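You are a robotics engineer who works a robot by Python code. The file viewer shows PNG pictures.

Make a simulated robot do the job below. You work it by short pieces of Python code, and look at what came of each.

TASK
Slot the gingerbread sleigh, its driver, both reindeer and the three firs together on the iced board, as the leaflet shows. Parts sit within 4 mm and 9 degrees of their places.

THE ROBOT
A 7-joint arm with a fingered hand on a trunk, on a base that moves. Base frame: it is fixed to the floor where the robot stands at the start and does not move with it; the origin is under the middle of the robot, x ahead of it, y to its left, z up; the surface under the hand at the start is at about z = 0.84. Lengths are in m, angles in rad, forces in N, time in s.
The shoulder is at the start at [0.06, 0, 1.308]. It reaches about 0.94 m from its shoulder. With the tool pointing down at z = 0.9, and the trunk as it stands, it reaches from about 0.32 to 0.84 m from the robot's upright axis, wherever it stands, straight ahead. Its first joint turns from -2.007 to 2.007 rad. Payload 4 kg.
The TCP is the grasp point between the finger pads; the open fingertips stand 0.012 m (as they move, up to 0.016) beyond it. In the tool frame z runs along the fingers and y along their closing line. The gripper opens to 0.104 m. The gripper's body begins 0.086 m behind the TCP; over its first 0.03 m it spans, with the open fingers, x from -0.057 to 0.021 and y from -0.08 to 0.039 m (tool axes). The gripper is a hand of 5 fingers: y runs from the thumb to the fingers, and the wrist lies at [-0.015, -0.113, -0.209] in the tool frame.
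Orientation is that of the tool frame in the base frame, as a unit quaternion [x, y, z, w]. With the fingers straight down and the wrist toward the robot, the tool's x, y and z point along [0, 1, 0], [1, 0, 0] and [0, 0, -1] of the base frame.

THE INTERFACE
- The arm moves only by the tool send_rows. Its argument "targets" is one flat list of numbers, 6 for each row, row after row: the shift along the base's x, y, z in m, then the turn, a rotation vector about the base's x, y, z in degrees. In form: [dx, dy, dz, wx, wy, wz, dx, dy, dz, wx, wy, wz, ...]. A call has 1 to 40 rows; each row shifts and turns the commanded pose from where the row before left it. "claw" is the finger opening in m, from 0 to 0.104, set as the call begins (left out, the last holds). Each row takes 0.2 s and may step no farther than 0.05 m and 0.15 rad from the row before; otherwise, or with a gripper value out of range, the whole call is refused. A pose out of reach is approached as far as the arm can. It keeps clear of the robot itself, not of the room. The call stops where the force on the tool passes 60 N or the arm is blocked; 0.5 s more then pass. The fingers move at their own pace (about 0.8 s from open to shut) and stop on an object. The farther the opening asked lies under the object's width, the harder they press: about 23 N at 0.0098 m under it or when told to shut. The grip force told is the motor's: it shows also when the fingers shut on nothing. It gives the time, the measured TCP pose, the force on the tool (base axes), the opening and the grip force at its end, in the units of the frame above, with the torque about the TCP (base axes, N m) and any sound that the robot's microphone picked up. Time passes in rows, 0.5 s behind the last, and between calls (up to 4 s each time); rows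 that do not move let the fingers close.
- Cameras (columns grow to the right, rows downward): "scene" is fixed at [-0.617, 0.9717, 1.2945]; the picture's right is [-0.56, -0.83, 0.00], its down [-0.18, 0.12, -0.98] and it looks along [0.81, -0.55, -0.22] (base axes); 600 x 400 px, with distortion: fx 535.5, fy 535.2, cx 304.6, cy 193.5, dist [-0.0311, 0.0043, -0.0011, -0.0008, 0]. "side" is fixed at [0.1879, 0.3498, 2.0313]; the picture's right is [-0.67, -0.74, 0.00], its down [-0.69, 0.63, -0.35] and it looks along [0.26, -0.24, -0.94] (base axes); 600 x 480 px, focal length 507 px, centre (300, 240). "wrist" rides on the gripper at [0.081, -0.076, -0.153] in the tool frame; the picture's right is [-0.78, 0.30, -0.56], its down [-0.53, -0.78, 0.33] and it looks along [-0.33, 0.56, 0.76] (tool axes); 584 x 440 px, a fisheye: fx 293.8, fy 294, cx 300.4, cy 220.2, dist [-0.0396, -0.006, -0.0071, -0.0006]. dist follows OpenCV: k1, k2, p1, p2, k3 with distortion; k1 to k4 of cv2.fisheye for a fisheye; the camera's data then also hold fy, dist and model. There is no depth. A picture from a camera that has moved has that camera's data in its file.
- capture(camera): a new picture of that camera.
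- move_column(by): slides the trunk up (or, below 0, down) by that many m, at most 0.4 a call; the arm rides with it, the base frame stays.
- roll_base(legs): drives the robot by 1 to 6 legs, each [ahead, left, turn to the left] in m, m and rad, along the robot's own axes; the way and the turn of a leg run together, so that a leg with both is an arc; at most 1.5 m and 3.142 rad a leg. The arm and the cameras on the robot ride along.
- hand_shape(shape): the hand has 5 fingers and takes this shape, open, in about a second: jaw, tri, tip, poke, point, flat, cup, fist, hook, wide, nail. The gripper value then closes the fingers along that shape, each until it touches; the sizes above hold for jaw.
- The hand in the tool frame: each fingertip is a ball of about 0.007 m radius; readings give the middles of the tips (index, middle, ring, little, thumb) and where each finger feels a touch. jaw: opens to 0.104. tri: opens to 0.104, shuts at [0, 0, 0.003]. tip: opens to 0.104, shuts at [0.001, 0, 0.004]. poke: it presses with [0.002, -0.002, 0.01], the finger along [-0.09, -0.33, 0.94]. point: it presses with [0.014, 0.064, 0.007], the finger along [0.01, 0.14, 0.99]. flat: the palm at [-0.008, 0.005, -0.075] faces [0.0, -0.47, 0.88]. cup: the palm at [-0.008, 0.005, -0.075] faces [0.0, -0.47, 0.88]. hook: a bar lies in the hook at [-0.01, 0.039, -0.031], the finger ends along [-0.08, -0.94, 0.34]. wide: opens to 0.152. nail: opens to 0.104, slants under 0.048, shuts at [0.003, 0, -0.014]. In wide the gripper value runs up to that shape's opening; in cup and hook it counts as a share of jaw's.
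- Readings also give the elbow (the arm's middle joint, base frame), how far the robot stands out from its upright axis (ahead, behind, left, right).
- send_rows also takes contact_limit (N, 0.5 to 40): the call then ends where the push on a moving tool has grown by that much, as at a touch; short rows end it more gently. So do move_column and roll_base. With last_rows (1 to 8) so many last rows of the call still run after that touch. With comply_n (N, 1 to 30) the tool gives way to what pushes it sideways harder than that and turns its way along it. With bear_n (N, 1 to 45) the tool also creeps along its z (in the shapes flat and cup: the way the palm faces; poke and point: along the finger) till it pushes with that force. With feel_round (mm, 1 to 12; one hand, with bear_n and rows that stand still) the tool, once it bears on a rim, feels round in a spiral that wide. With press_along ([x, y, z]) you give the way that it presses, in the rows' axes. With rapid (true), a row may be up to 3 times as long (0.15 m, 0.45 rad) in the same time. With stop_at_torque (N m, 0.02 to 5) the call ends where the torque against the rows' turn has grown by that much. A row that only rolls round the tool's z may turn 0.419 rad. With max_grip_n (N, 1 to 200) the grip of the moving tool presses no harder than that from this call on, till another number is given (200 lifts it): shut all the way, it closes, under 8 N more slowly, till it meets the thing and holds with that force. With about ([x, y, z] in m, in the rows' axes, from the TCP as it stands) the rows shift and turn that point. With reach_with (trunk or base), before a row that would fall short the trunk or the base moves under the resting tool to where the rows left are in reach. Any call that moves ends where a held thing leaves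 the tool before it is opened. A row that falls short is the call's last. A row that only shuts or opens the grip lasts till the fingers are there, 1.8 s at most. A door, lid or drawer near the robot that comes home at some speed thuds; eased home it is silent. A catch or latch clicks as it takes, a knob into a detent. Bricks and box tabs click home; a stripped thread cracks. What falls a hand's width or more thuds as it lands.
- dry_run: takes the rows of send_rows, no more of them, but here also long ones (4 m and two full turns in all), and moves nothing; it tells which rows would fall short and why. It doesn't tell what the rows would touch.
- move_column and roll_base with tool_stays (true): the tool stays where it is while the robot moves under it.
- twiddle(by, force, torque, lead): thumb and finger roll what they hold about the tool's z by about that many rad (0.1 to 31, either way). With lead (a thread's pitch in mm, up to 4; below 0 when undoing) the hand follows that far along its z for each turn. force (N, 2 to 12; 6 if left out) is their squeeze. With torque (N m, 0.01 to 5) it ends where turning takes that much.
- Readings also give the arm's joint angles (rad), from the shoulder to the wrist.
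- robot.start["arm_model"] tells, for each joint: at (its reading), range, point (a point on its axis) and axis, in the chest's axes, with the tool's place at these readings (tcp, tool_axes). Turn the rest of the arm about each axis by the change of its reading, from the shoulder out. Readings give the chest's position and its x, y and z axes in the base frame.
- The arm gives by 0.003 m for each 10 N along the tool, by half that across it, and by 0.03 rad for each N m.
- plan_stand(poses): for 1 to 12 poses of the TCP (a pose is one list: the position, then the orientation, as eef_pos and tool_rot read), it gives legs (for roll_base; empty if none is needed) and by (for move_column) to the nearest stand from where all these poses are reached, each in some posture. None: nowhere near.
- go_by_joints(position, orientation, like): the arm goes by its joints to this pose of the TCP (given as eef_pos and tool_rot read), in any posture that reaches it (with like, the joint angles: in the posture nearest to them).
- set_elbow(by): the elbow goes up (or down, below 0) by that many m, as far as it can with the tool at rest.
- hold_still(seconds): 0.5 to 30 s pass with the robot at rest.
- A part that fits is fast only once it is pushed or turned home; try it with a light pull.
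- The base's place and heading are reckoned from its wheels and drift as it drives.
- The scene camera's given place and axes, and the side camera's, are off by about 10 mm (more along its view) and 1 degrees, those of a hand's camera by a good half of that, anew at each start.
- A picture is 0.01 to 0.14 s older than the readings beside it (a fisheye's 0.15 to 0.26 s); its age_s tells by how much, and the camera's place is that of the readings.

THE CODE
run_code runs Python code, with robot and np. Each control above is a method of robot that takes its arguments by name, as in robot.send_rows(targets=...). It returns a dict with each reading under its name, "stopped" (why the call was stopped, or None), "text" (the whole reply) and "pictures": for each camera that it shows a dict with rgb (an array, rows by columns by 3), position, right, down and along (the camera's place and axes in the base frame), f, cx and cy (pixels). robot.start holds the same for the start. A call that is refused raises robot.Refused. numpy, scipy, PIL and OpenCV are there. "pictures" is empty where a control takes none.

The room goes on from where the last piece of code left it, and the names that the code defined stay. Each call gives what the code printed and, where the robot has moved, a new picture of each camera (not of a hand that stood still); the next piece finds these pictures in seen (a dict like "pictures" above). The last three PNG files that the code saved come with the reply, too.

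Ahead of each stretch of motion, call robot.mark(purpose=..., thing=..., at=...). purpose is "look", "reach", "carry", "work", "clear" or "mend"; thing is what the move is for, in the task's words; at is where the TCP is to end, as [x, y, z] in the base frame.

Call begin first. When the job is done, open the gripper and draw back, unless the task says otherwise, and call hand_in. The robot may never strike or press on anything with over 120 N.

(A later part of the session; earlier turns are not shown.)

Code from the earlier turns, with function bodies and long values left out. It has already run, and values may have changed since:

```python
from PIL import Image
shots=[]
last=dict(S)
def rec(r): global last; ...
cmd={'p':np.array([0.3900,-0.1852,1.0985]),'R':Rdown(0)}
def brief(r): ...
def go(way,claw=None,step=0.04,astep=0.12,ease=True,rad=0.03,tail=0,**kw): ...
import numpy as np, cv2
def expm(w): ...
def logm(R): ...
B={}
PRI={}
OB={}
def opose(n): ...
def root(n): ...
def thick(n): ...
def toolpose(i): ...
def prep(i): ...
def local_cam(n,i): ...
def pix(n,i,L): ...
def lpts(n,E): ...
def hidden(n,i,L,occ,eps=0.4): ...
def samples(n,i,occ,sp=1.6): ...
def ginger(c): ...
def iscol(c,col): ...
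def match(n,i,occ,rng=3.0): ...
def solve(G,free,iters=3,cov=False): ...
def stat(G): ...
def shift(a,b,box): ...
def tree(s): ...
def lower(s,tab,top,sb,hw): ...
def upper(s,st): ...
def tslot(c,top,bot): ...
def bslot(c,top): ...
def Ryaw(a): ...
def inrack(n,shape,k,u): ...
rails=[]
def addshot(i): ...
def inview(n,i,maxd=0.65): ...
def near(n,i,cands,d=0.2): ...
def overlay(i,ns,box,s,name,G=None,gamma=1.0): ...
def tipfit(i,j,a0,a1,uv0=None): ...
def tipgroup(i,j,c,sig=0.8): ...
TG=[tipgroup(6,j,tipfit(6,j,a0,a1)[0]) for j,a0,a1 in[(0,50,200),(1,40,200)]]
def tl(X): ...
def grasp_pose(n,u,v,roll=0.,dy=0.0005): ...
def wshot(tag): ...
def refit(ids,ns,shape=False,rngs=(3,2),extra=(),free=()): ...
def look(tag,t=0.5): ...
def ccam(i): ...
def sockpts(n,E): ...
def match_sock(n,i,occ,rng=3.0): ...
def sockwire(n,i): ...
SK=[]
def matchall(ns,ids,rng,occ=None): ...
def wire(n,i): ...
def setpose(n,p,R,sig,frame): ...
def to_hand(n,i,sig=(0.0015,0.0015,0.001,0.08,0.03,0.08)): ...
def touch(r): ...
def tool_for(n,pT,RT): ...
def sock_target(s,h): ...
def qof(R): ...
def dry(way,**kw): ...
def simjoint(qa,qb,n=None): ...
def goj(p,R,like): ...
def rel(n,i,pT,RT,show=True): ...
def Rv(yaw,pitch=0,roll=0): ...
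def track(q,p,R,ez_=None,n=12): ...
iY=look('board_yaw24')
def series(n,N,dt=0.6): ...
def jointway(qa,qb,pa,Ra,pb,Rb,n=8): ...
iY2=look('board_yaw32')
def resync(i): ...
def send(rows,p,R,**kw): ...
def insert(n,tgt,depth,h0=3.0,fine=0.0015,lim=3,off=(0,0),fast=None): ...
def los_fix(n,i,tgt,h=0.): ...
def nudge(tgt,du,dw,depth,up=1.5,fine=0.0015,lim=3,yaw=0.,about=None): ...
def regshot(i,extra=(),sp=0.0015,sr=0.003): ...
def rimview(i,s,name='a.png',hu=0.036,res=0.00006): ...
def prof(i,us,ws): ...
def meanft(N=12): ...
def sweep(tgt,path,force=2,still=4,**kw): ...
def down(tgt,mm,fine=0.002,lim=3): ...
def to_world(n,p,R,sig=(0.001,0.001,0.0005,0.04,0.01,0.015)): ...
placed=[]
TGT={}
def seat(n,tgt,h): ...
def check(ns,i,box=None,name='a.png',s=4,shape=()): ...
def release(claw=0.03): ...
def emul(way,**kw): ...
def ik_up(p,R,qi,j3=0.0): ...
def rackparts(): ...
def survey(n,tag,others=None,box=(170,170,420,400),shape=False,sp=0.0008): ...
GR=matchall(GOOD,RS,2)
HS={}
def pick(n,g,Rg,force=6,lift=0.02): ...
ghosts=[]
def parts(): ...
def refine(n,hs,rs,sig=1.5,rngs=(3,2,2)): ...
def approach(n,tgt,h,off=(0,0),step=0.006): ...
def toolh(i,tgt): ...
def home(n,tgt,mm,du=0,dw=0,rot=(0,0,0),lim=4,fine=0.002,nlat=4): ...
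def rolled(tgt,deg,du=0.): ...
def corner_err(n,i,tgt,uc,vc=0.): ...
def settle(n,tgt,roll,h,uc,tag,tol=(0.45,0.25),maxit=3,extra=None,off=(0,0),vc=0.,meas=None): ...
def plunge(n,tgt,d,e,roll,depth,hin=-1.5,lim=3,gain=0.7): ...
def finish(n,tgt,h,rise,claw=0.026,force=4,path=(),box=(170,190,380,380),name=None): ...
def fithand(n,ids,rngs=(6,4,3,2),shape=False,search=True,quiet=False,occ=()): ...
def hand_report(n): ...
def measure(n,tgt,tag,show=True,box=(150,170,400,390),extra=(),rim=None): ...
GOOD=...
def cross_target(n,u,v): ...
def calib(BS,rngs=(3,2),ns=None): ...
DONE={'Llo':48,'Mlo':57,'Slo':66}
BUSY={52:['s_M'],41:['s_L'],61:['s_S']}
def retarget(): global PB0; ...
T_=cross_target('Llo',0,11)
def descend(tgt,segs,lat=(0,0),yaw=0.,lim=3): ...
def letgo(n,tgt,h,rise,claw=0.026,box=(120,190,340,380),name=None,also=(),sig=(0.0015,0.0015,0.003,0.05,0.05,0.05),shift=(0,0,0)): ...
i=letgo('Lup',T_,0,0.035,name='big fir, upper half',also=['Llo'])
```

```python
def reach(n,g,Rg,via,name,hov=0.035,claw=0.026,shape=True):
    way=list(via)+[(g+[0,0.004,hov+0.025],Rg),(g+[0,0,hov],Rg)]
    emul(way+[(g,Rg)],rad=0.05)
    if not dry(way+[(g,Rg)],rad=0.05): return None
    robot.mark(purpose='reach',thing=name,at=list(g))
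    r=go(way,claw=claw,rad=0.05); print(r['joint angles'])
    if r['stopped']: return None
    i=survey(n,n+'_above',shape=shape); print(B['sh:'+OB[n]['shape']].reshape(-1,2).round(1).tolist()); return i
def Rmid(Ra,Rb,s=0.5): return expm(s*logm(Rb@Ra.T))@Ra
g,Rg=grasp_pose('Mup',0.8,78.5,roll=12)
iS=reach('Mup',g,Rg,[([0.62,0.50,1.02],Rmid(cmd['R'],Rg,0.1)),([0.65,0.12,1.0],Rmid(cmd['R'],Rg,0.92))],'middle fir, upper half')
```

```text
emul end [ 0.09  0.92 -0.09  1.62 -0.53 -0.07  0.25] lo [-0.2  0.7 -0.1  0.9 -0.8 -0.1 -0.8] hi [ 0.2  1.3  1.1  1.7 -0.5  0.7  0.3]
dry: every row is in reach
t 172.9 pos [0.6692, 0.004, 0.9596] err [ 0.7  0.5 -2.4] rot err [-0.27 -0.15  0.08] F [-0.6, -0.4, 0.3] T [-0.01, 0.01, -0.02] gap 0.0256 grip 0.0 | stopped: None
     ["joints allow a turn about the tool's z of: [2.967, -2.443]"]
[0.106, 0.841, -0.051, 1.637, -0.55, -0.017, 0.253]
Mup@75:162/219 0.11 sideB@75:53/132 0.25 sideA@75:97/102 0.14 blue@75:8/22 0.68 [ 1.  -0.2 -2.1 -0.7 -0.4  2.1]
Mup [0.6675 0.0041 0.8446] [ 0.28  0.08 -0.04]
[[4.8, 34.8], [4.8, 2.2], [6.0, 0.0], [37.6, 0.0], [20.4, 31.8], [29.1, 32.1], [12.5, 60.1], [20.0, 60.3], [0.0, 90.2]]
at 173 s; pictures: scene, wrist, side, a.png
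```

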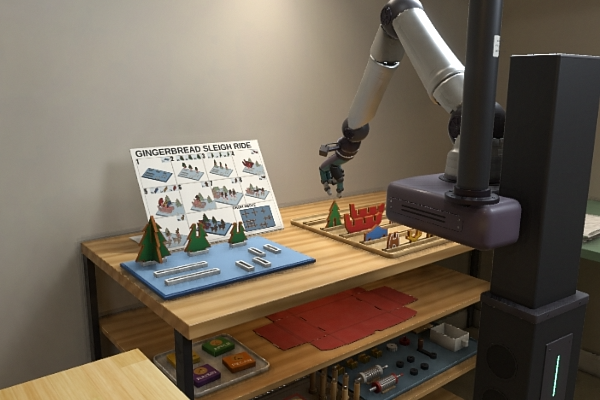

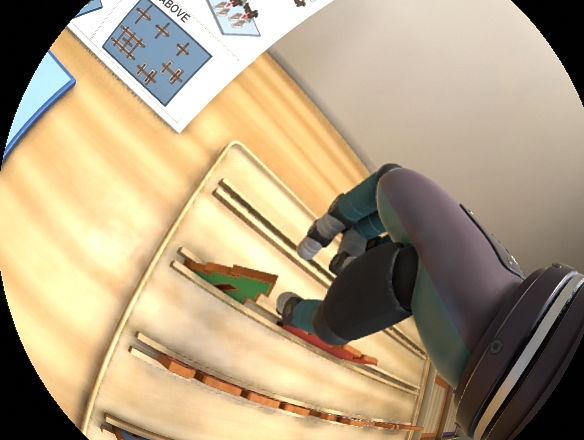

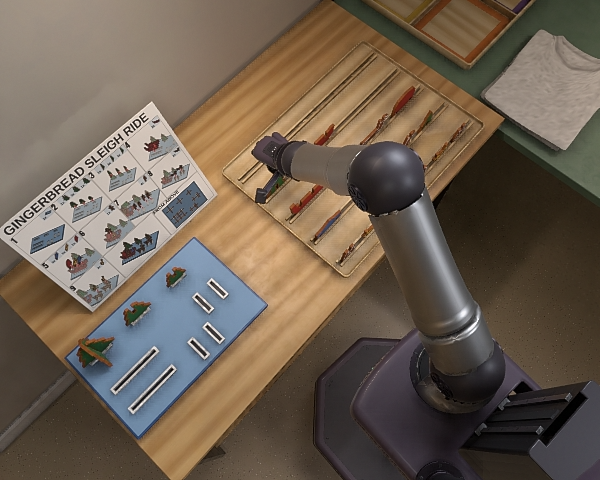

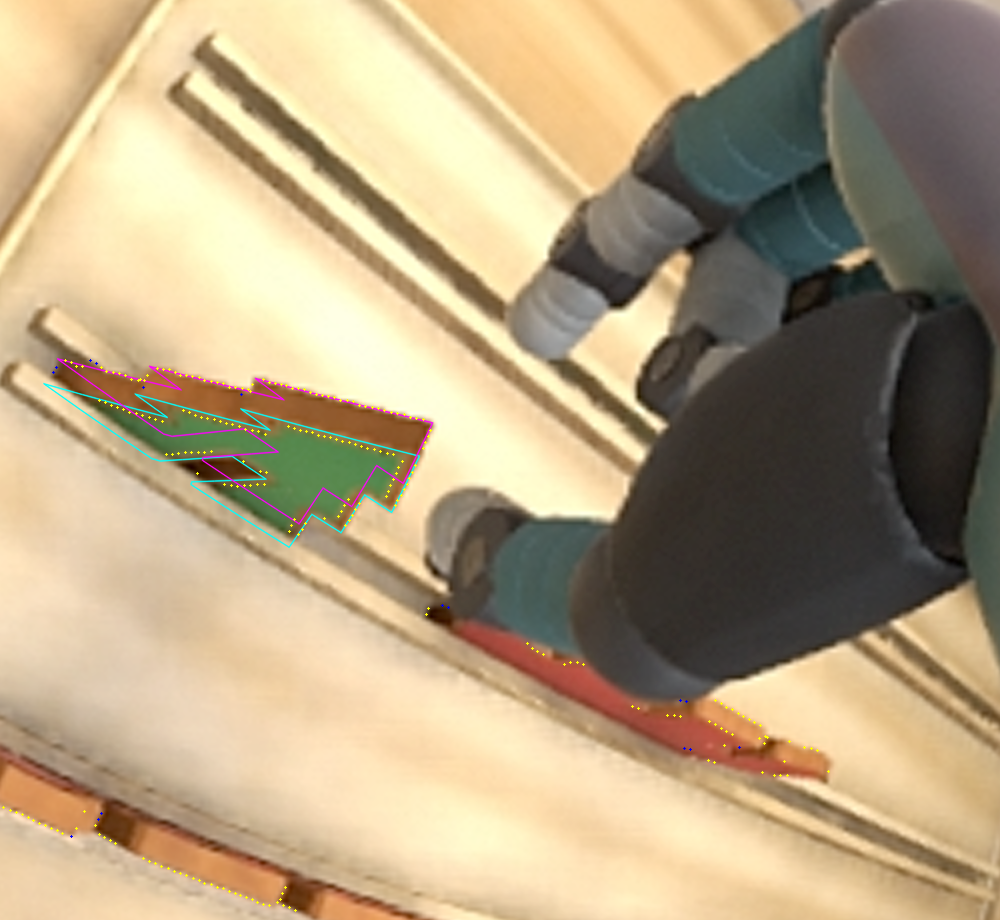

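```python
RSH=[0,3,4,5,6,9,49,51,58,60,67,69,75]
def rackfit(ns=None,ids=None,shape=True,rngs=(3,2),show=True):
    global GR
    ns=[n for n in GOOD if n in rackparts()] if ns is None else ns; ids=RSH if ids is None else ids
    for rng in rngs:
        G=[]
        for i in ids:
            gh=[m for m in ghosts if m.endswith('_r') and m in OB and GONE.get(m[:-2],1e9)>i]
            G+=matchall(ns+gh,[i],rng,occ=rackparts()+gh+rails)
        solve(G,['po:rack']+['shot%d'%i for i in ids]+['po:'+n for n in ns+[m for m in ghosts if m.endswith('_r') and m in OB]]+(['sh:'+OB[n]['shape'] for n in ns] if shape else []),3)
    GR=[q for q in G if q['n'] in ns]
    if show:
        print('rack',opose('rack')[0].round(4),np.degrees(B['po:rack'][3:]).round(2),[(i,((B['shot%d'%i]-PRI['shot%d'%i][0])*1000)[:3].round(1).tolist()) for i in ids[-6:]])
        for n in ns: print('  ',n,opose(n)[0].round(4),np.degrees(B['po:'+n][3:]).round(2),np.median(np.abs(np.concatenate([q['res']()*q['sig'] for q in GR if q['n']==n] or [[9]]))).round(2))
GONE={'Llo':10,'Mlo':50,'Slo':59,'Lup':68}
for i in(51,60,69): PRI['shot%d'%i]=(PRI['shot%d'%i][0],np.array([0.0007]*3+[0.0015]*3))
GOOD=['Mup','sideB','sideA','blue','Sup']
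rackfit(); resync(iS)
def pick(n,g,Rg,force=6):
    r=go([(g+[0,0,0.012],Rg),(g,Rg)],step=0.016)
    if r['stopped']: return None
    r=rec(robot.send_rows(targets=[0]*6,claw=0.0,max_grip_n=force)); brief(r)
    i=look(n+'_grip'); PRI['shot%d'%i]=(PRI['shot%d'%i][0],np.array([0.0008]*3+[0.0015]*3))
    ns=[m for m in rackparts() if m in GOOD and m!=n]
    for rng in(4,2):
        G=matchall(ns,[i],rng); solve(G,['shot%d'%i],3)
    resync(i); OB[n+'_r']=dict(OB[n]); B['po:'+n+'_r']=B['po:'+n].copy(); PRI['po:'+n+'_r']=PRI['po:'+n]; ghosts.append(n+'_r'); GONE[n]=i
    to_hand(n,i); HS[n]=opose(n); hand_report(n)
    GR[:]=[q for q in GR if q['n']!=n]
    return i
def liftout(n,name,at,off,rs,up=0.05,box=(165,195,375,345),ref=True):
    robot.mark(purpose='carry',thing=name,at=list(at)); p0=cmd['p'].copy()
    go([(p0+[0,0,0.015],None),(p0+[0,0,up],None),(p0+np.array(off),None)],step=0.025)
    i=look(n+'_up'); G=fithand(n,[i]); print(touch(last))
    if ref: refine(n,[i],rs); G=fithand(n,[i],quiet=True)
    overlay(i,[n],box,5,'a.png',G,gamma=0.7); return i
g,Rg=grasp_pose('Mup',0.8,78.5,roll=12); print(g,cmd['p'])
i=pick('Mup',g,Rg)
if i is not None and touch(last):
    i=liftout('Mup','middle fir, upper half',[0.631,0.463,0.947],[-0.005,0.04,0.10],RSH)
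    T_=cross_target('Mlo',0,11); a,A=tool_for('Mup',T_[0]+[0,0,0.080],T_[1]); print(a)
    way=[([0.64,0.27,1.045],Rmid(cmd['R'],A,0.6)),(a+[0,-0.04,0.02],A),(a,A)]
    emul(way+[(a-[0,0,0.085],A)],rad=0.05)
    if dry(way+[(a-[0,0,0.085],A)],rad=0.05):
        r=go(way,rad=0.05); print(r['joint angles'])
        i,d,w=measure('Mup',T_,'Mup_hover',extra=placed,box=(120,190,350,390))
```

```text
rack [0.4141 0.0275 0.846 ] [-0.06  0.03  0.29] [(51, [-0.9, -0.5, -0.9]), (58, [-0.3, 0.3, -0.5]), (60, [-0.4, -0.1, 0.0]), (67, [0.5, -0.2, 0.3]), (69, [-0.0, 0.9, 0.9]), (75, [1.1, 0.5, -0.6])]
   Mup [0.6672 0.004  0.8457] [-0.08  0.13 -0.15] 0.16
   sideB [ 0.6819 -0.1409  0.8457] [0.29 0.08 0.14] 0.16
   sideA [ 0.5872 -0.0463  0.8458] [0.39 0.01 0.05] 0.16
   blue [ 0.4995 -0.021   0.8459] [ 1.95 -0.02  0.14] 0.21
   Sup [ 0.5388 -0.4253  0.8457] [0.9  0.02 0.01] 0.19
[0.66791581 0.00391834 0.92809514] [0.66955571 0.00466059 0.95926605]
t 174.5 pos [0.6678, 0.0033, 0.9303] err [-0.1 -0.6  2.2] rot err [-0.27 -0.15  0.08] F [-1.3, 0.2, 0.2] T [-0.01, 0.01, 0.02] gap 0.0256 grip 0.0 | stopped: None
     ["joints allow a turn about the tool's z of: [3.142, -2.618]"]
t 176.4 pos [0.6685, 0.0047, 0.929] err [0.6 0.8 0.9] rot err [-0.35 -0.23  0.09] F [0.7, -0.4, -0.4] T [-0.02, 0.0, -0.03] gap 0.0 grip 5.8 | stopped: None
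     ['mean force: [0.08, -0.01, 0.21]', 'touch: [[0.0007, 0.0009, 0.0056], -, -, -, [-0.0006, -0.0059, 0.0033]]', "joints allow a turn about the tool's z of: [3.142, -2.618]"]
Mup in tool [17.1 -1.  81.6] turned [0. 0. 0.] pinch at [ 0.   0.1 79.5]
t 178.6 pos [0.6625, 0.0443, 1.0276] err [-0.4 -0.4 -1.4] rot err [0.28 0.42 0.01] F [-0.4, 0.8, -0.1] T [0.01, -0.03, 0.01] gap 0.0 grip 5.8 | stopped: None
     ['touch: [[0.0002, 0.001, 0.004], -, -, -, [-0.0006, -0.0055, 0.0029]]', "joints allow a turn about the tool's z of: [2.967, -2.443]"]
Mup in tool [16.7 -9.8 81.6] turned [-4.6 -0.1  2. ] pinch at [-0.1  2.4 79.9]
    Mup@77:225/323 0.16
['touch: [[0.0009, 0.0004, 0.0042], -, -, -, [0.0003, -0.0052, 0.0018]]']
Mup_77@77:227/324 0.16 Mup_r@0:71/113 0.15 Mup_r@3:91/117 0.12 Mup_r@4:108/139 0.16 Mup_r@5:115/151 0.18 Mup_r@6:68/131 0.28 Mup_r@9:92/175 0.23 Mup_r@49:29/34 0.20 Mup_r@51:119/159 0.14 Mup_r@58:209/239 0.12 Mup_r@60:167/205 0.16 Mup_r@67:89/158 0.33 Mup_r@69:67/117 0.22 Mup_r@75:165/221 0.15
[[4.6, 35.7], [4.7, 2.0], [5.2, -0.0], [37.5, 0.0], [19.7, 32.3], [29.1, 31.5], [12.5, 59.6], [20.0, 59.5], [0.0, 89.6]]
Mup in tool [16.8 -9.9 81.4] turned [-4.6 -0.1  2. ] pinch at [ 0.   2.5 79.7]
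[0.63010687 0.46642125 1.0296861 ]
emul end [ 0.11  1.45  1.17  1.17 -0.8   0.59 -1.02] lo [ 0.1  0.7  0.   1.2 -0.8  0.1 -1. ] hi [ 0.5  1.4  1.3  1.7 -0.6  0.7  0.4]
dry: every row is in reach
t 183.0 pos [0.6296, 0.4674, 1.0303] err [-0.5  1.   0.6] rot err [-0.12  0.03 -0.55] F [-0.3, -0.3, 0.2] T [0.01, 0.01, -0.01] gap 0.0 grip 5.9 | stopped: None
     ['touch: [[0.0008, 0.0006, 0.0035], -, -, -, [0.0005, -0.0058, 0.003]]', "joints allow a turn about the tool's z of: [3.316, -1.047]"]
[0.122, 1.306, 1.218, 1.194, -0.763, 0.682, -0.939]
Mup in tool [ 16.4 -10.   82. ] turned [-4.9 -0.2  2.2] pinch at [-0.2  2.3 80.3]
    Mup@78:221/324 0.16
    board fit 1574 0.16 [ 0.3  0.5 -0.   3.8  0.8 -7.8] tool [ -1.02   2.78 164.23]
REL Mup offset u,w,v mm [-0.06 -0.11 80.05] rot deg [-0.31  0.07 -0.3 ]
at 184 s; pictures: scene, wrist, side, a.png
```

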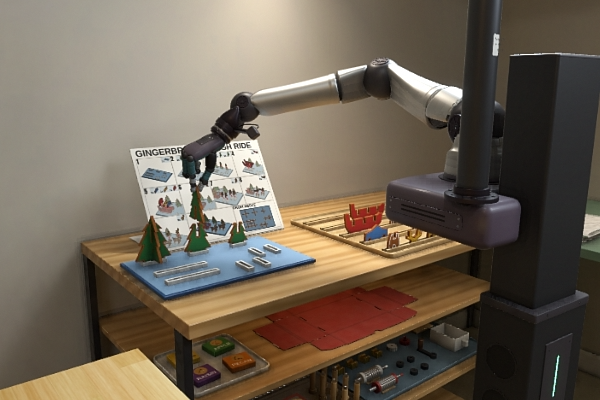

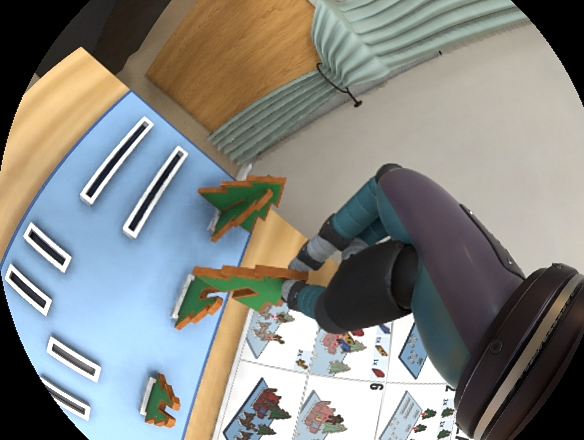

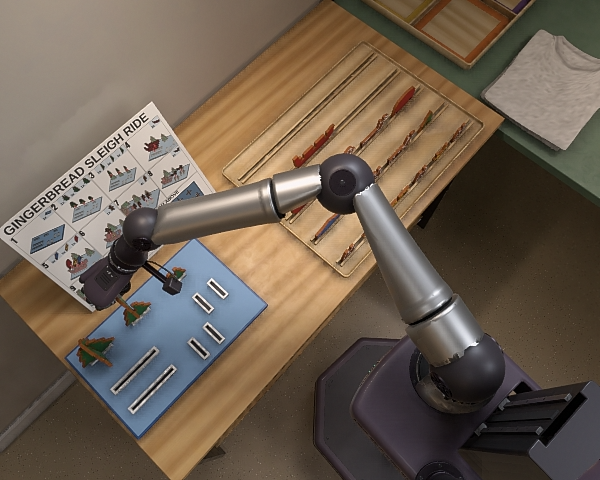

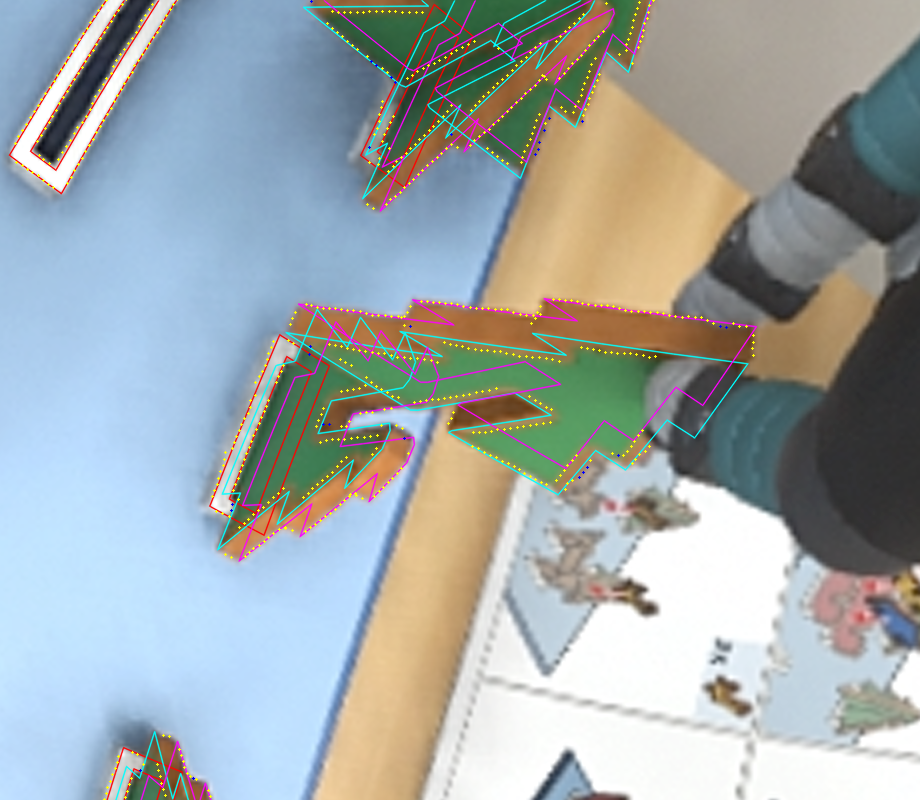

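```python
def cross_in(n,tgt,d,w,h1,h2,vtop,hmid=7,lim=3,end=-3,box=(120,190,350,390)):
    """h1: height at which the parts begin to overlap, h2: height at which the slots' ends engage"""
    r,dz=descend(tgt,[(max(d[2]-h1-2,1),3.5),(6,2),(h1-4-h2-hmid,4.5)],lat=(-0.7*d[0],-0.7*d[1]),yaw=-w[2] if abs(w[2])>0.8 else 0)
    i,d,w=measure(n,tgt,n+'_mid',extra=placed,show=r['stopped'] is not None,box=box)
    if r['stopped']: return r,d,w
    e=corner_err(n,i,tgt,0,vtop); print('   slot top',e.round(2))
    r,dz=descend(tgt,[(d[2]-h2+5,1.8),(h2-5-8,3.5),(8-end,1.5)],lat=(-0.7*d[0],-0.7*e[1]),yaw=-w[2] if abs(w[2])>0.8 else 0,lim=lim)
    i,d,w=measure(n,tgt,n+'_in',extra=placed,box=box); brief(last); return r,d,w
r,d,w=cross_in('Mup',T_,d,w,71,35.5,35.5)
if d[2]<5: i=letgo('Mup',T_,0,0.035,name='middle fir, upper half',also=['Mlo'])
```

```text
t 186.4 pos [0.6295, 0.465, 0.9924] err [-0.5 -1.6 -0.3] rot err [-0.2  -0.18  0.39] F [-0.5, 0.3, -0.2] T [-0.01, -0.03, -0.02] gap 0.0011 grip 5.9 | stopped: None
     ['touch: [[0.001, 0.0005, 0.0041], -, -, -, [0.0007, -0.0051, 0.0036]]', "joints allow a turn about the tool's z of: [3.491, -1.222]"]
   went down 37.5
Mup in tool [17.  -8.7 81.9] turned [-4.5  0.1  0.9] pinch at [-0.2  1.5 80.2]
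    Mup@79:203/296 0.18
    board fit 1701 0.19 [ 0.3 -0.1  0.4  0.4  1.8 -2. ] tool [ -2.16   1.04 126.5 ]
REL Mup offset u,w,v mm [-1.78 -0.64 42.39] rot deg [-0.02  0.43 -1.13]
   slot top [-1.51 -0.63 77.89]
t 192.1 pos [0.6297, 0.467, 0.9495] err [0. 0. 0.] rot err [-0.23 -0.13 -0.06] F [0.0, -1.9, 0.8] T [-0.02, -0.03, 0.0] gap 0.0011 grip 6.1 | stopped: stopped in row 22: the force on the tool changed by as much as was asked; the commanded pose now lies on the row's line, as far along as the tool got
     ['touch: [[0.0007, 0.001, 0.0039], -, -, -, [0.0011, -0.0069, 0.0039]]', "joints allow a turn about the tool's z of: [3.316, -1.047]", "stopped in row 22: the force on the tool changed by as much as was asked; the commanded pose now lies on the row's line, as far along as the tool got"]
   went down 42.6
Mup in tool [18.  -9.6 82.3] turned [-5.6  1.4  1.2] pinch at [-1.2  0.8 80.8]
    Mup@80:158/227 0.15
    board fit 1830 0.21 [ 1.   0.1  0.   2.3  3.7 -0.6] tool [-0.74  2.25 83.47]
REL Mup offset u,w,v mm [-1.45 -0.39 -1.27] rot deg [-1.2   1.93  0.32]
t 192.6 pos [0.6296, 0.4671, 0.9495] err [-0.6  1.1 -0. ] rot err [-0.14 -0.3  -0.03] F [-0.1, -0.7, 1.6] T [-0.04, -0.03, 0.0] gap 0.0011 grip 6.2 | stopped: None
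     ['mean force: [0.03, -0.74, 1.14]', 'touch: [[0.0012, 0.001, 0.0037], -, -, -, [0.0011, -0.0072, 0.0044]]']
t 194.2 pos [0.6296, 0.4673, 0.9491] err [-0.6  1.3 -0.4] rot err [-0.14 -0.3  -0.03] F [0.7, 0.4, 0.0] T [-0.03, 0.01, 0.03] gap 0.0266 grip 0.1 | stopped: None
     ['mean force: [0.11, -0.2, 0.48]', "joints allow a turn about the tool's z of: [3.316, -1.047]"]
t 195.4 pos [0.6318, 0.4662, 0.9852] err [1.6 0.2 0.7] rot err [-0.14 -0.3  -0.03] F [0.1, -0.5, -0.2] T [0.01, 0.0, 0.0] gap 0.0264 grip 0.1 | stopped: None
     ["joints allow a turn about the tool's z of: [3.491, -1.047]"]
PLACED Mup offset [-0.79 -0.74  0.1 ] rot [-0.33  0.72 -0.19]
PLACED Mlo offset [-0.52 -0.69 -0.25] rot [-0.84  0.21  0.23]
     Mup@81:158/233 0.15 Mlo@81:135/212 0.22
at 196 s; pictures: scene, wrist, side, a.png
```

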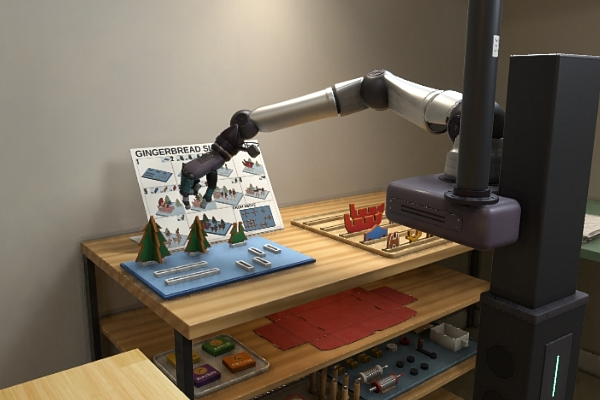

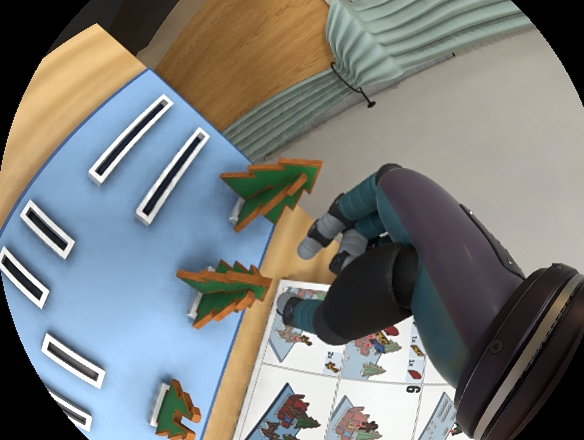

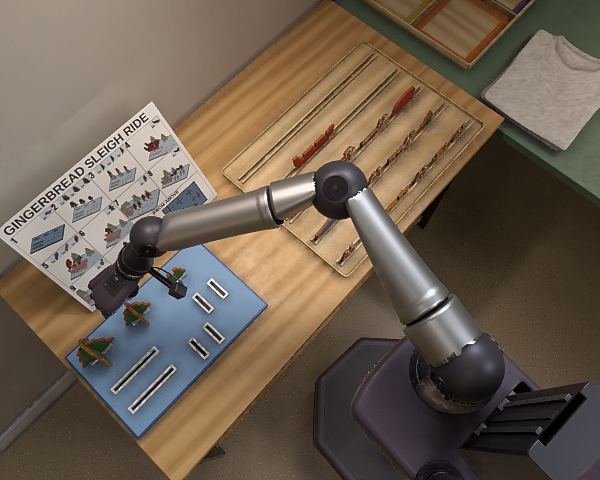

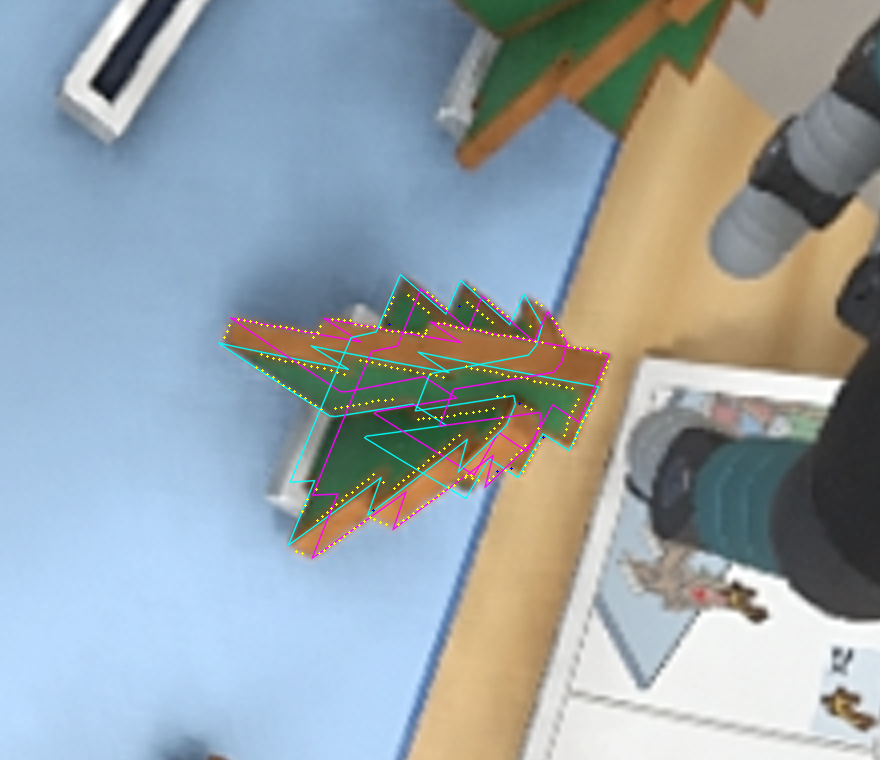

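```python
g,Rg=grasp_pose('Sup',0.8,61,roll=12)
GOOD=['sideB','sideA','blue','Sup']
iS=reach('Sup',g,Rg,[([0.61,0.38,1.0],Rmid(cmd['R'],Rg,0.1)),([0.56,-0.05,0.99],Rmid(cmd['R'],Rg,0.9))],'small fir, upper half')
if iS: Image.fromarray(cv2.resize(shots[iS]['rgb'],None,fx=2,fy=2,interpolation=cv2.INTER_CUBIC)).save('b.png')
```

```text
emul end [ 1.37  1.42  0.93  1.   -0.61  0.55 -1.02] lo [ 0.1  0.7  0.5  1.  -0.8 -0.1 -1. ] hi [ 1.4  1.4  1.2  2.  -0.5  0.7 -0.3]
dry: every row is in reach
t 202.2 pos [0.5407, -0.4273, 0.9458] err [ 2.3 -1.9  0.2] rot err [ 0.05  0.01 -0.18] F [0.4, -0.2, 0.0] T [0.0, -0.03, 0.02] gap 0.0264 grip 0.0 | stopped: None
     ["joints allow a turn about the tool's z of: [2.793, -0.698]"]
[1.393, 1.365, 0.981, 1.04, -0.675, 0.585, -0.939]
sideB@82:60/76 0.81 Sup@82:139/181 0.16 [-1.1 -0.1 -1.2  0.7  0.5 -1.2]
Sup [ 0.5387 -0.4256  0.8457] [ 0.53  0.03 -0.03]
[[5.1, 28.3], [4.3, 1.4], [6.0, 0.0], [29.9, 0.0], [16.5, 25.5], [22.7, 26.2], [10.4, 48.4], [16.0, 48.5], [0.0, 73.9]]
at 203 s; pictures: scene, wrist, side, a.png, b.png
```

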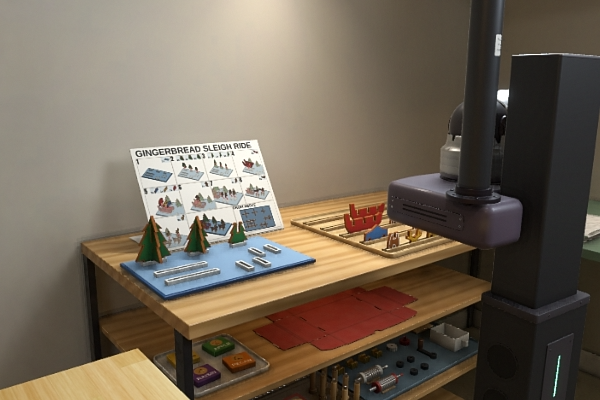

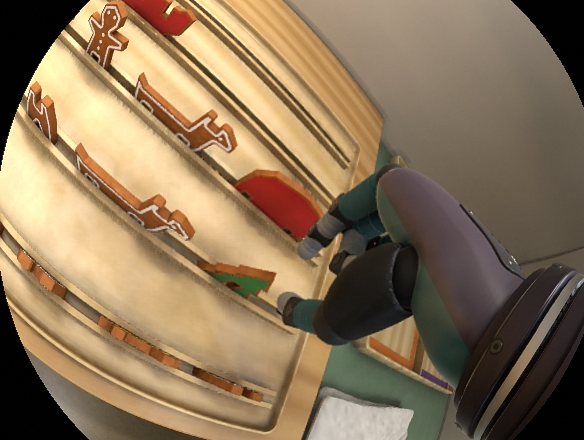

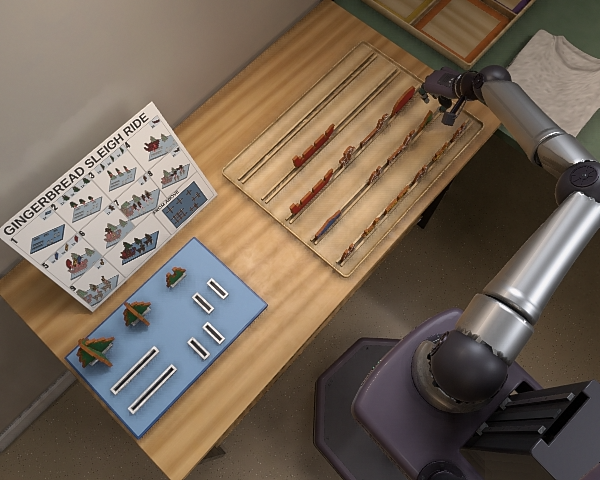

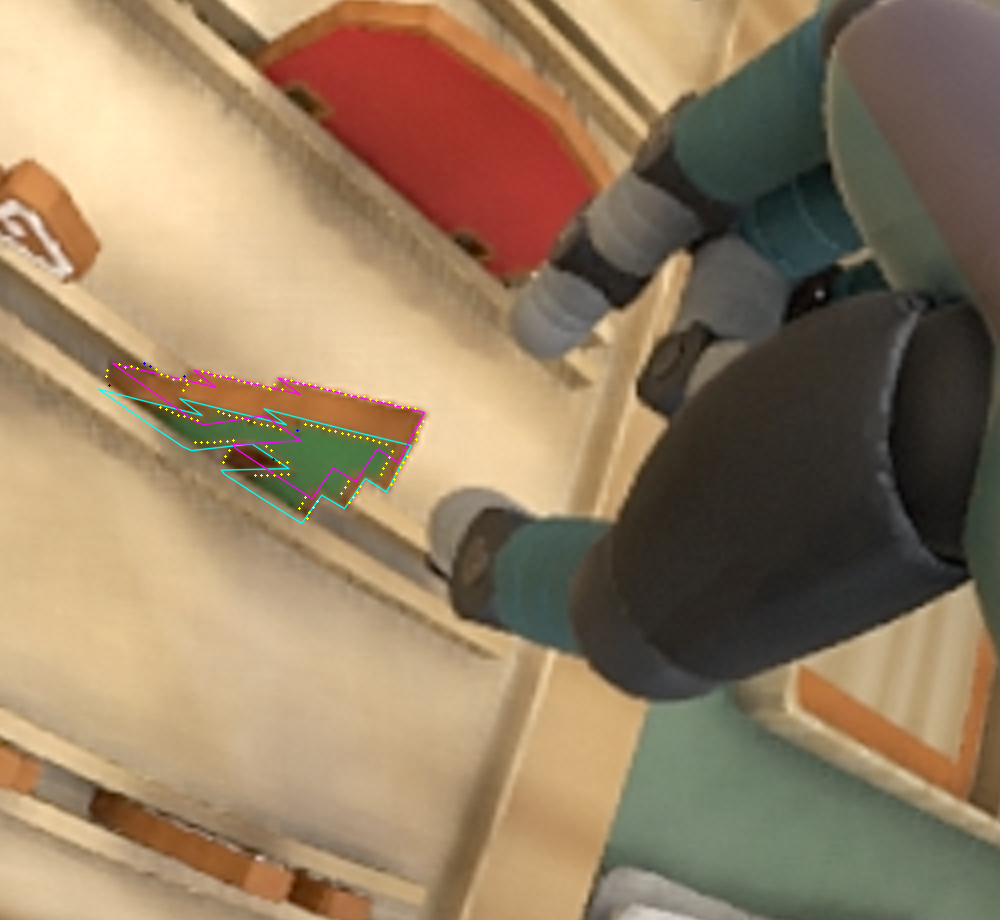

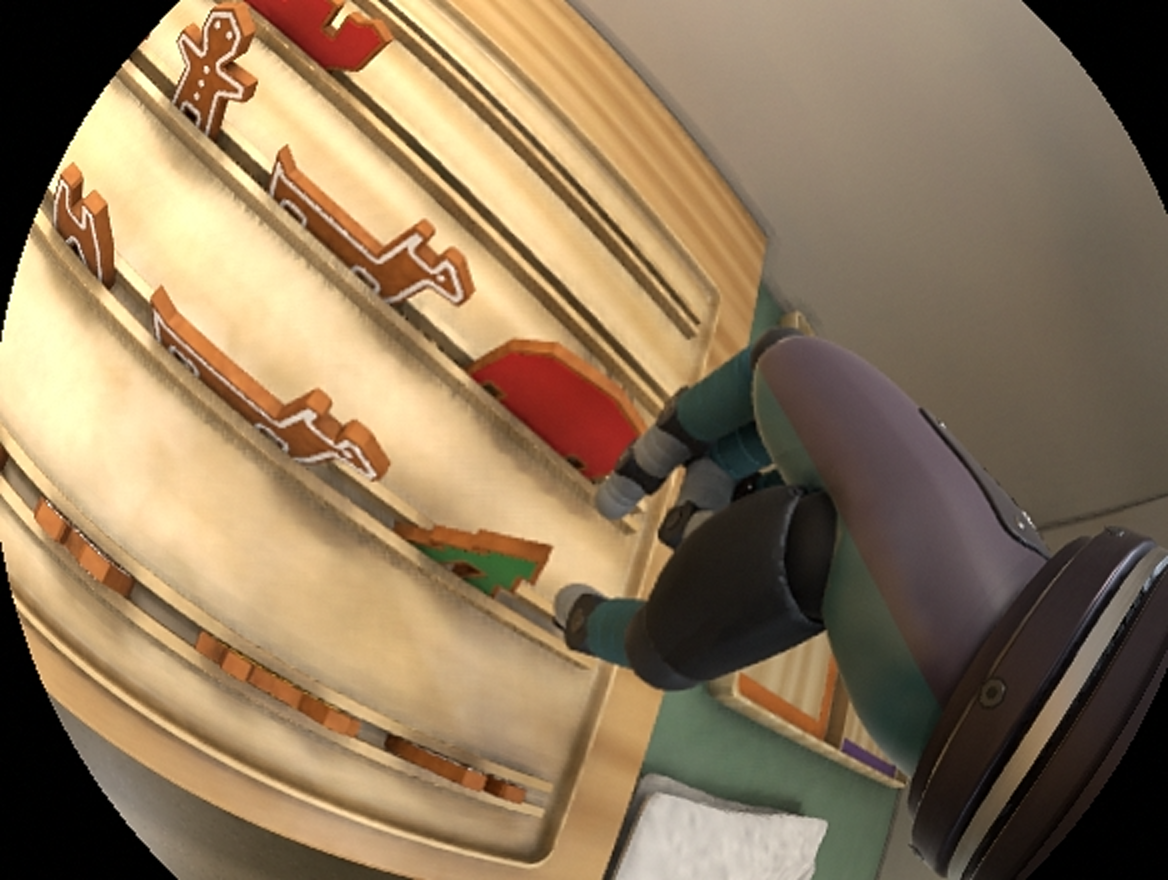

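```python
RSH+=[77,82]; PRI['shot77']=(PRI['shot77'][0],np.array([0.0007]*3+[0.0015]*3))
g,Rg=grasp_pose('Sup',0.8,61,roll=12); print(g,cmd['p'])
i=pick('Sup',g,Rg)
if i is not None and touch(last):
    i=liftout('Sup','small fir, upper half',[0.642,0.344,0.93],[0.0,0.04,0.10],[0,3,4,82]); RSH+=[i]
    T_=cross_target('Slo',0,11); a,A=tool_for('Sup',T_[0]+[0,0,0.064],T_[1]); print(a)
    way=[([0.59,0.0,1.02],Rmid(cmd['R'],A,0.45)),(a+[-0.005,-0.04,0.02],A),(a,A)]
    emul(way+[(a-[0,0,0.07],A)],rad=0.05)
    if dry(way+[(a-[0,0,0.07],A)],rad=0.05):
        r=go(way,rad=0.05); print(r['joint angles'])
        i,d,w=measure('Sup',T_,'Sup_hover',extra=placed,box=(140,190,350,380))
```

```text
[ 0.53869267 -0.42563909  0.91058389] [ 0.53917896 -0.42664139  0.94503828]
t 204.0 pos [0.5384, -0.4256, 0.9113] err [-0.3  0.   0.7] rot err [ 0.13  0.11 -0.03] F [-0.5, 0.3, 0.8] T [-0.03, -0.03, 0.0] gap 0.0264 grip 0.2 | stopped: None
     ["joints allow a turn about the tool's z of: [2.793, -0.873]"]
t 205.8 pos [0.5385, -0.4257, 0.9113] err [-0.2 -0.1  0.7] rot err [ 0.05  0.01 -0.18] F [0.6, 0.1, 0.0] T [-0.01, -0.01, 0.0] gap 0.0015 grip 5.9 | stopped: None
     ['mean force: [0.07, 0.38, 0.02]', 'touch: [[0.0012, 0.0029, 0.0048], -, -, -, [0.0001, -0.0039, 0.0031]]', "joints allow a turn about the tool's z of: [2.793, -0.873]"]
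Sup in tool [14.1  1.6 63.3] turned [0. 0. 0.] pinch at [ 1.5 -1.7 60.9]
t 208.2 pos [0.5372, -0.384, 1.0104] err [ 0.1  2.5 -0.1] rot err [-0.16 -0.04  0.43] F [0.1, -0.1, 0.3] T [0.02, -0.01, -0.01] gap 0.0018 grip 6.2 | stopped: None
     ['touch: [[0.0004, 0.0034, 0.0034], -, -, -, [-0.0002, -0.004, 0.0031]]', "joints allow a turn about the tool's z of: [3.142, -1.222]"]
Sup in tool [13.4 -4.9 62.7] turned [-3.2  0.2  2.8] pinch at [ 0.9  1.4 60.4]
    Sup@84:170/251 0.20
['touch: [[0.0009, 0.003, 0.0036], -, -, -, [0.0, -0.0042, 0.0029]]']
Sup_84@84:168/248 0.18 Sup_r@0:58/78 0.20 Sup_r@4:28/40 0.27 Sup_r@82:139/183 0.15
[[4.8, 28.7], [4.5, 1.4], [6.0, -0.0], [29.7, 0.0], [16.6, 25.6], [22.9, 26.3], [10.3, 48.3], [16.1, 48.5], [0.0, 74.3]]
Sup in tool [13.6 -5.  62.5] turned [-3.   0.1  2.8] pinch at [ 1.3  1.7 60.2]
[0.64185366 0.34654351 0.99408612]
emul end [ 0.36  1.47  1.18  1.29 -0.81  0.64 -1.15] lo [ 0.4  1.   1.   1.2 -0.8  0.4 -1.1] hi [ 1.4  1.5  1.3  1.8 -0.7  0.7 -0.7]
dry: every row is in reach
t 213.3 pos [0.6443, 0.3507, 0.9941] err [2.4 4.2 0. ] rot err [ 0.02 -0.3  -0.05] F [-0.3, 0.6, -0.2] T [0.03, 0.04, 0.01] gap 0.0001 grip 6.5 | stopped: None
     ['touch: [[0.0007, 0.0032, 0.0042], -, -, -, [0.0012, -0.0041, 0.0028]]', "joints allow a turn about the tool's z of: [4.363, -2.094]"]
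[0.37, 1.356, 1.246, 1.316, -0.799, 0.716, -1.066]
Sup in tool [13.1 -2.7 64.4] turned [-1.7  0.2  1.9] pinch at [ 0.1  0.8 61.9]
    Sup@85:161/246 0.15
    board fit 1626 0.24 [ 0.4  0.8 -0.5  0.3  3.2 -0.1] tool [  2.42   6.34 127.66]
REL Sup offset u,w,v mm [ 3.24  6.57 61.86] rot deg [ 1.3  -0.11 -1.02]
at 214 s; pictures: scene, wrist, side, a.png
```

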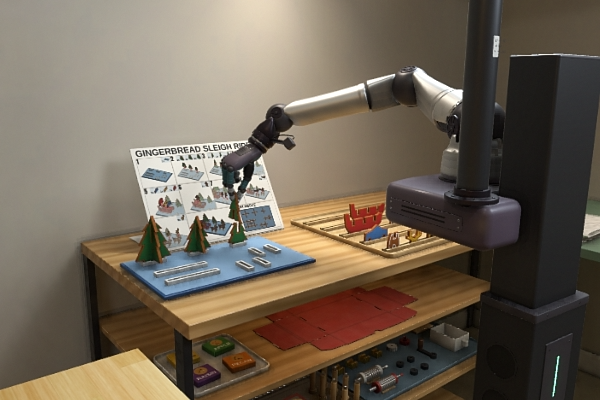

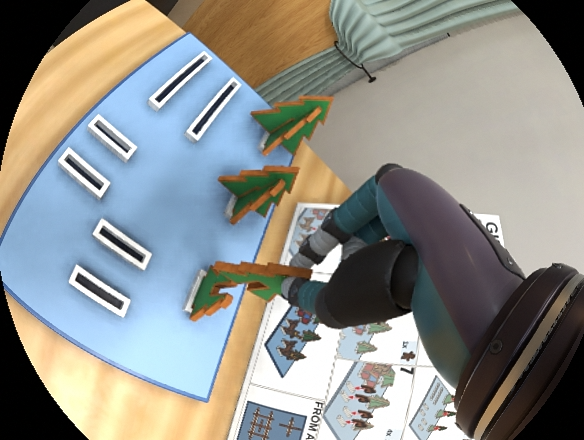

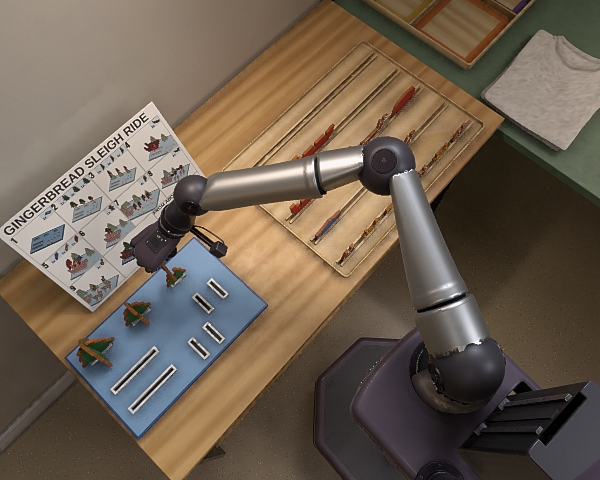

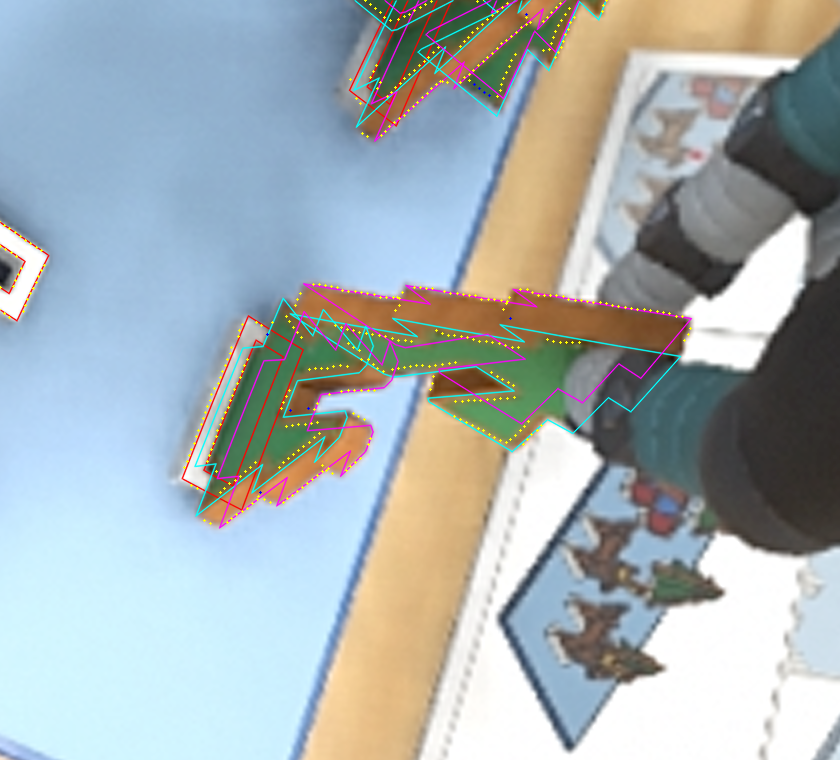

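```python
for n in placed: PRI['po:'+n]=(PRI['po:'+n][0],np.array([0.0015,0.0015,0.002,0.04,0.03,0.03]))
def calib(BS,rngs=(3,2),ns=None,shapes=()):
    ns=placed if ns is None else ns
    for i in BS: PRI['shot%d'%i]=(PRI['shot%d'%i][0],np.array([0.0007]*3+[0.002]*3))
    for rng in rngs:
        GB=[]
        for i in BS:
            vis_=[n for n in ns if DONE.get(n,1e9)<=i]; oc=SK+vis_+[n for n in parts() if root(n)=='tool' and i==BS[-1]]
            GB+=matchall([s for s in SK+vis_ if not (i in BUSY and s in BUSY[i])],[i],rng,occ=oc)
        s=solve(GB+TG,['mount','po:board','sock']+['shot%d'%i for i in BS]+['po:'+n for n in SK+ns]+[k for k in B if k.startswith('len:')]+['sh:'+x for x in shapes],3,cov=True)
    retarget()
    print('mount',(B['mount']*1000).round(2),'board',opose('board')[0].round(4),np.degrees(B['po:board'][3:]).round(2),B['sock'].round(2),'median',np.median(np.abs(np.concatenate([q['res']()*q['sig'] for q in GB]))).round(3))
    for n in ns: p,R=opose(n); pT,RT=TGT[n]; print('  ',n,((p-pT)@RT*1000).round(2),np.degrees(logm(RT.T@R)).round(2))
BUSY.update({70:['Llo','s_L'],78:['Mlo','s_M']})
BS=[11,12,iY,iY2,41,48,52,57,61,66,70,74,78,81,85]
calib(BS,shapes=['Llo','Mlo','Slo'])
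i=85; regshot(i,placed); fithand('Sup',[i],occ=placed); resync(i); T_=cross_target('Slo',0,11); rel('Sup',i,*T_)
approach('Sup',T_,58.5)
i,d,w=measure('Sup',T_,'Sup_near',extra=placed,show=False)
if abs(d[0])<2.5 and abs(d[1])<2.5:
    r,d,w=cross_in('Sup',T_,d,w,55,27,28,box=(140,190,350,380))
    if d[2]<5: i=letgo('Sup',T_,0,0.035,name='small fir, upper half',also=['Slo'],box=(140,190,350,380))
```

```text
mount [-0.86  1.62  0.45  4.71 -1.   -4.07] board [0.6318 0.4632 0.8621] [-0.06  0.    0.54] [4.31 4.38 0.27] median 0.096
   Llo [-0.32 -0.41  0.43] [0.17 0.18 0.11]
   Mlo [-0.46 -0.01  0.61] [ 0.16  0.14 -0.46]
   Slo [ 0.2   0.37 -0.05] [0.46 0.03 0.37]
   Lup [-0.61  0.34  1.02] [0.07 0.03 0.15]
   Mup [-0.76 -0.15  1.45] [0.03 0.16 1.  ]
Sup in tool [13.  -2.6 64.6] turned [-1.7  0.1  1.9] pinch at [ 0.1  0.7 62. ]
    Sup@85:161/246 0.15
REL Sup offset u,w,v mm [ 2.02  6.28 64.24] rot deg [ 1.13 -0.45 -1.11]
t 215.3 pos [0.6432, 0.3462, 0.9888] err [ 1.2  1.6 -0.1] rot err [ 0.07 -0.26  0.35] F [0.7, 0.3, 0.2] T [0.01, 0.0, 0.0] gap 0.0001 grip 6.0 | stopped: None
     ['touch: [[0.0011, 0.0033, 0.0036], -, -, -, [0.0002, -0.0035, 0.0031]]', "joints allow a turn about the tool's z of: [4.363, -2.094]"]
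Sup in tool [13.  -2.6 64.5] turned [-1.7  0.1  1.8] pinch at [ 0.2  0.7 62. ]
    Sup@86:164/246 0.16
    board fit 1607 0.13 [-0.4  0.2  1.  -0.8  0.  -0.1] tool [ -1.24  -0.22 125.17]
REL Sup offset u,w,v mm [-0.36 -1.33 59.29] rot deg [ 0.06 -0.18  0.26]
t 218.2 pos [0.6413, 0.3445, 0.9635] err [-0.4  0.3 -0.9] rot err [-0.   -0.07  0.01] F [-0.6, 0.0, -0.4] T [-0.03, 0.01, -0.01] gap 0.0001 grip 5.8 | stopped: None
     ['touch: [[0.0011, 0.0033, 0.0045], -, -, -, [0.0008, -0.0039, 0.0026]]', "joints allow a turn about the tool's z of: [4.363, -2.094]"]
   went down 25.4
Sup in tool [11.8 -2.  65.1] turned [-1.5 -0.9 -0.4] pinch at [-0.1  0.4 62.3]
    Sup@87:148/220 0.19
    board fit 1711 0.17 [-0.3 -1.   0.6  0.3  0.1 -1.6] tool [-2.21 -0.09 99.92]
REL Sup offset u,w,v mm [-0.03 -0.61 33.74] rot deg [ 0.26 -1.12 -1.98]
   slot top [-0.58 -0.73 61.73]
t 222.8 pos [0.6419, 0.3458, 0.9328] err [0. 0. 0.] rot err [ 0.14  0.12 -0.1 ] F [0.2, -0.2, 0.9] T [-0.01, 0.02, 0.0] gap 0.0002 grip 5.8 | stopped: stopped in row 18: the force on the tool changed by as much as was asked; the commanded pose now lies on the row's line, as far along as the tool got
     ['touch: [[0.001, 0.0035, 0.0055], -, -, -, [0.0011, -0.004, 0.0048]]', "joints allow a turn about the tool's z of: [4.363, -1.92]", "stopped in row 18: the force on the tool changed by as much as was asked; the commanded pose now lies on the row's line, as far along as the tool got"]
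   went down 30.6
Sup in tool [13.5 -4.5 65.4] turned [-4.6  2.1  2.1] pinch at [-1.7 -0.6 63. ]
    Sup@88:126/183 0.17
    board fit 1848 0.2 [-0.5 -1.  -0.1  0.3 -1.3 -0.4] tool [-1.75  0.66 68.7 ]
REL Sup offset u,w,v mm [-1.27 -2.23  1.79] rot deg [-2.81  1.92  2.42]
t 223.3 pos [0.6419, 0.3457, 0.9329] err [ 1.   1.6 -0.3] rot err [0.11 0.01 0.01] F [-0.1, 0.2, 0.2] T [0.03, 0.02, 0.01] gap 0.0 grip 5.8 | stopped: None
     ['mean force: [-0.05, 0.03, 0.56]', 'touch: [[0.0012, 0.0039, 0.0066], -, -, -, [-0.0001, -0.005, 0.0036]]']
t 224.9 pos [0.6419, 0.3457, 0.9328] err [ 1.   1.6 -0.4] rot err [0.11 0.01 0.01] F [0.9, -0.2, -0.6] T [-0.03, 0.01, -0.02] gap 0.0264 grip 0.0 | stopped: None
     ['mean force: [-0.03, 0.16, 0.15]', "joints allow a turn about the tool's z of: [4.363, -1.92]"]
t 226.2 pos [0.6414, 0.3458, 0.9689] err [0.5 1.7 0.7] rot err [0.11 0.01 0.01] F [0.0, 0.2, 0.4] T [0.0, 0.0, 0.0] gap 0.0264 grip 0.1 | stopped: None
     ["joints allow a turn about the tool's z of: [4.363, -1.92]"]
PLACED Sup offset [ 0.23 -0.04 -0.38] rot [-0.54  0.63  1.76]
PLACED Slo offset [-0.1   0.16  0.34] rot [0.45 0.73 1.23]
     Sup@89:123/175 0.15 Slo@89:99/158 0.22
at 227 s; pictures: scene, wrist, side, a.png
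```

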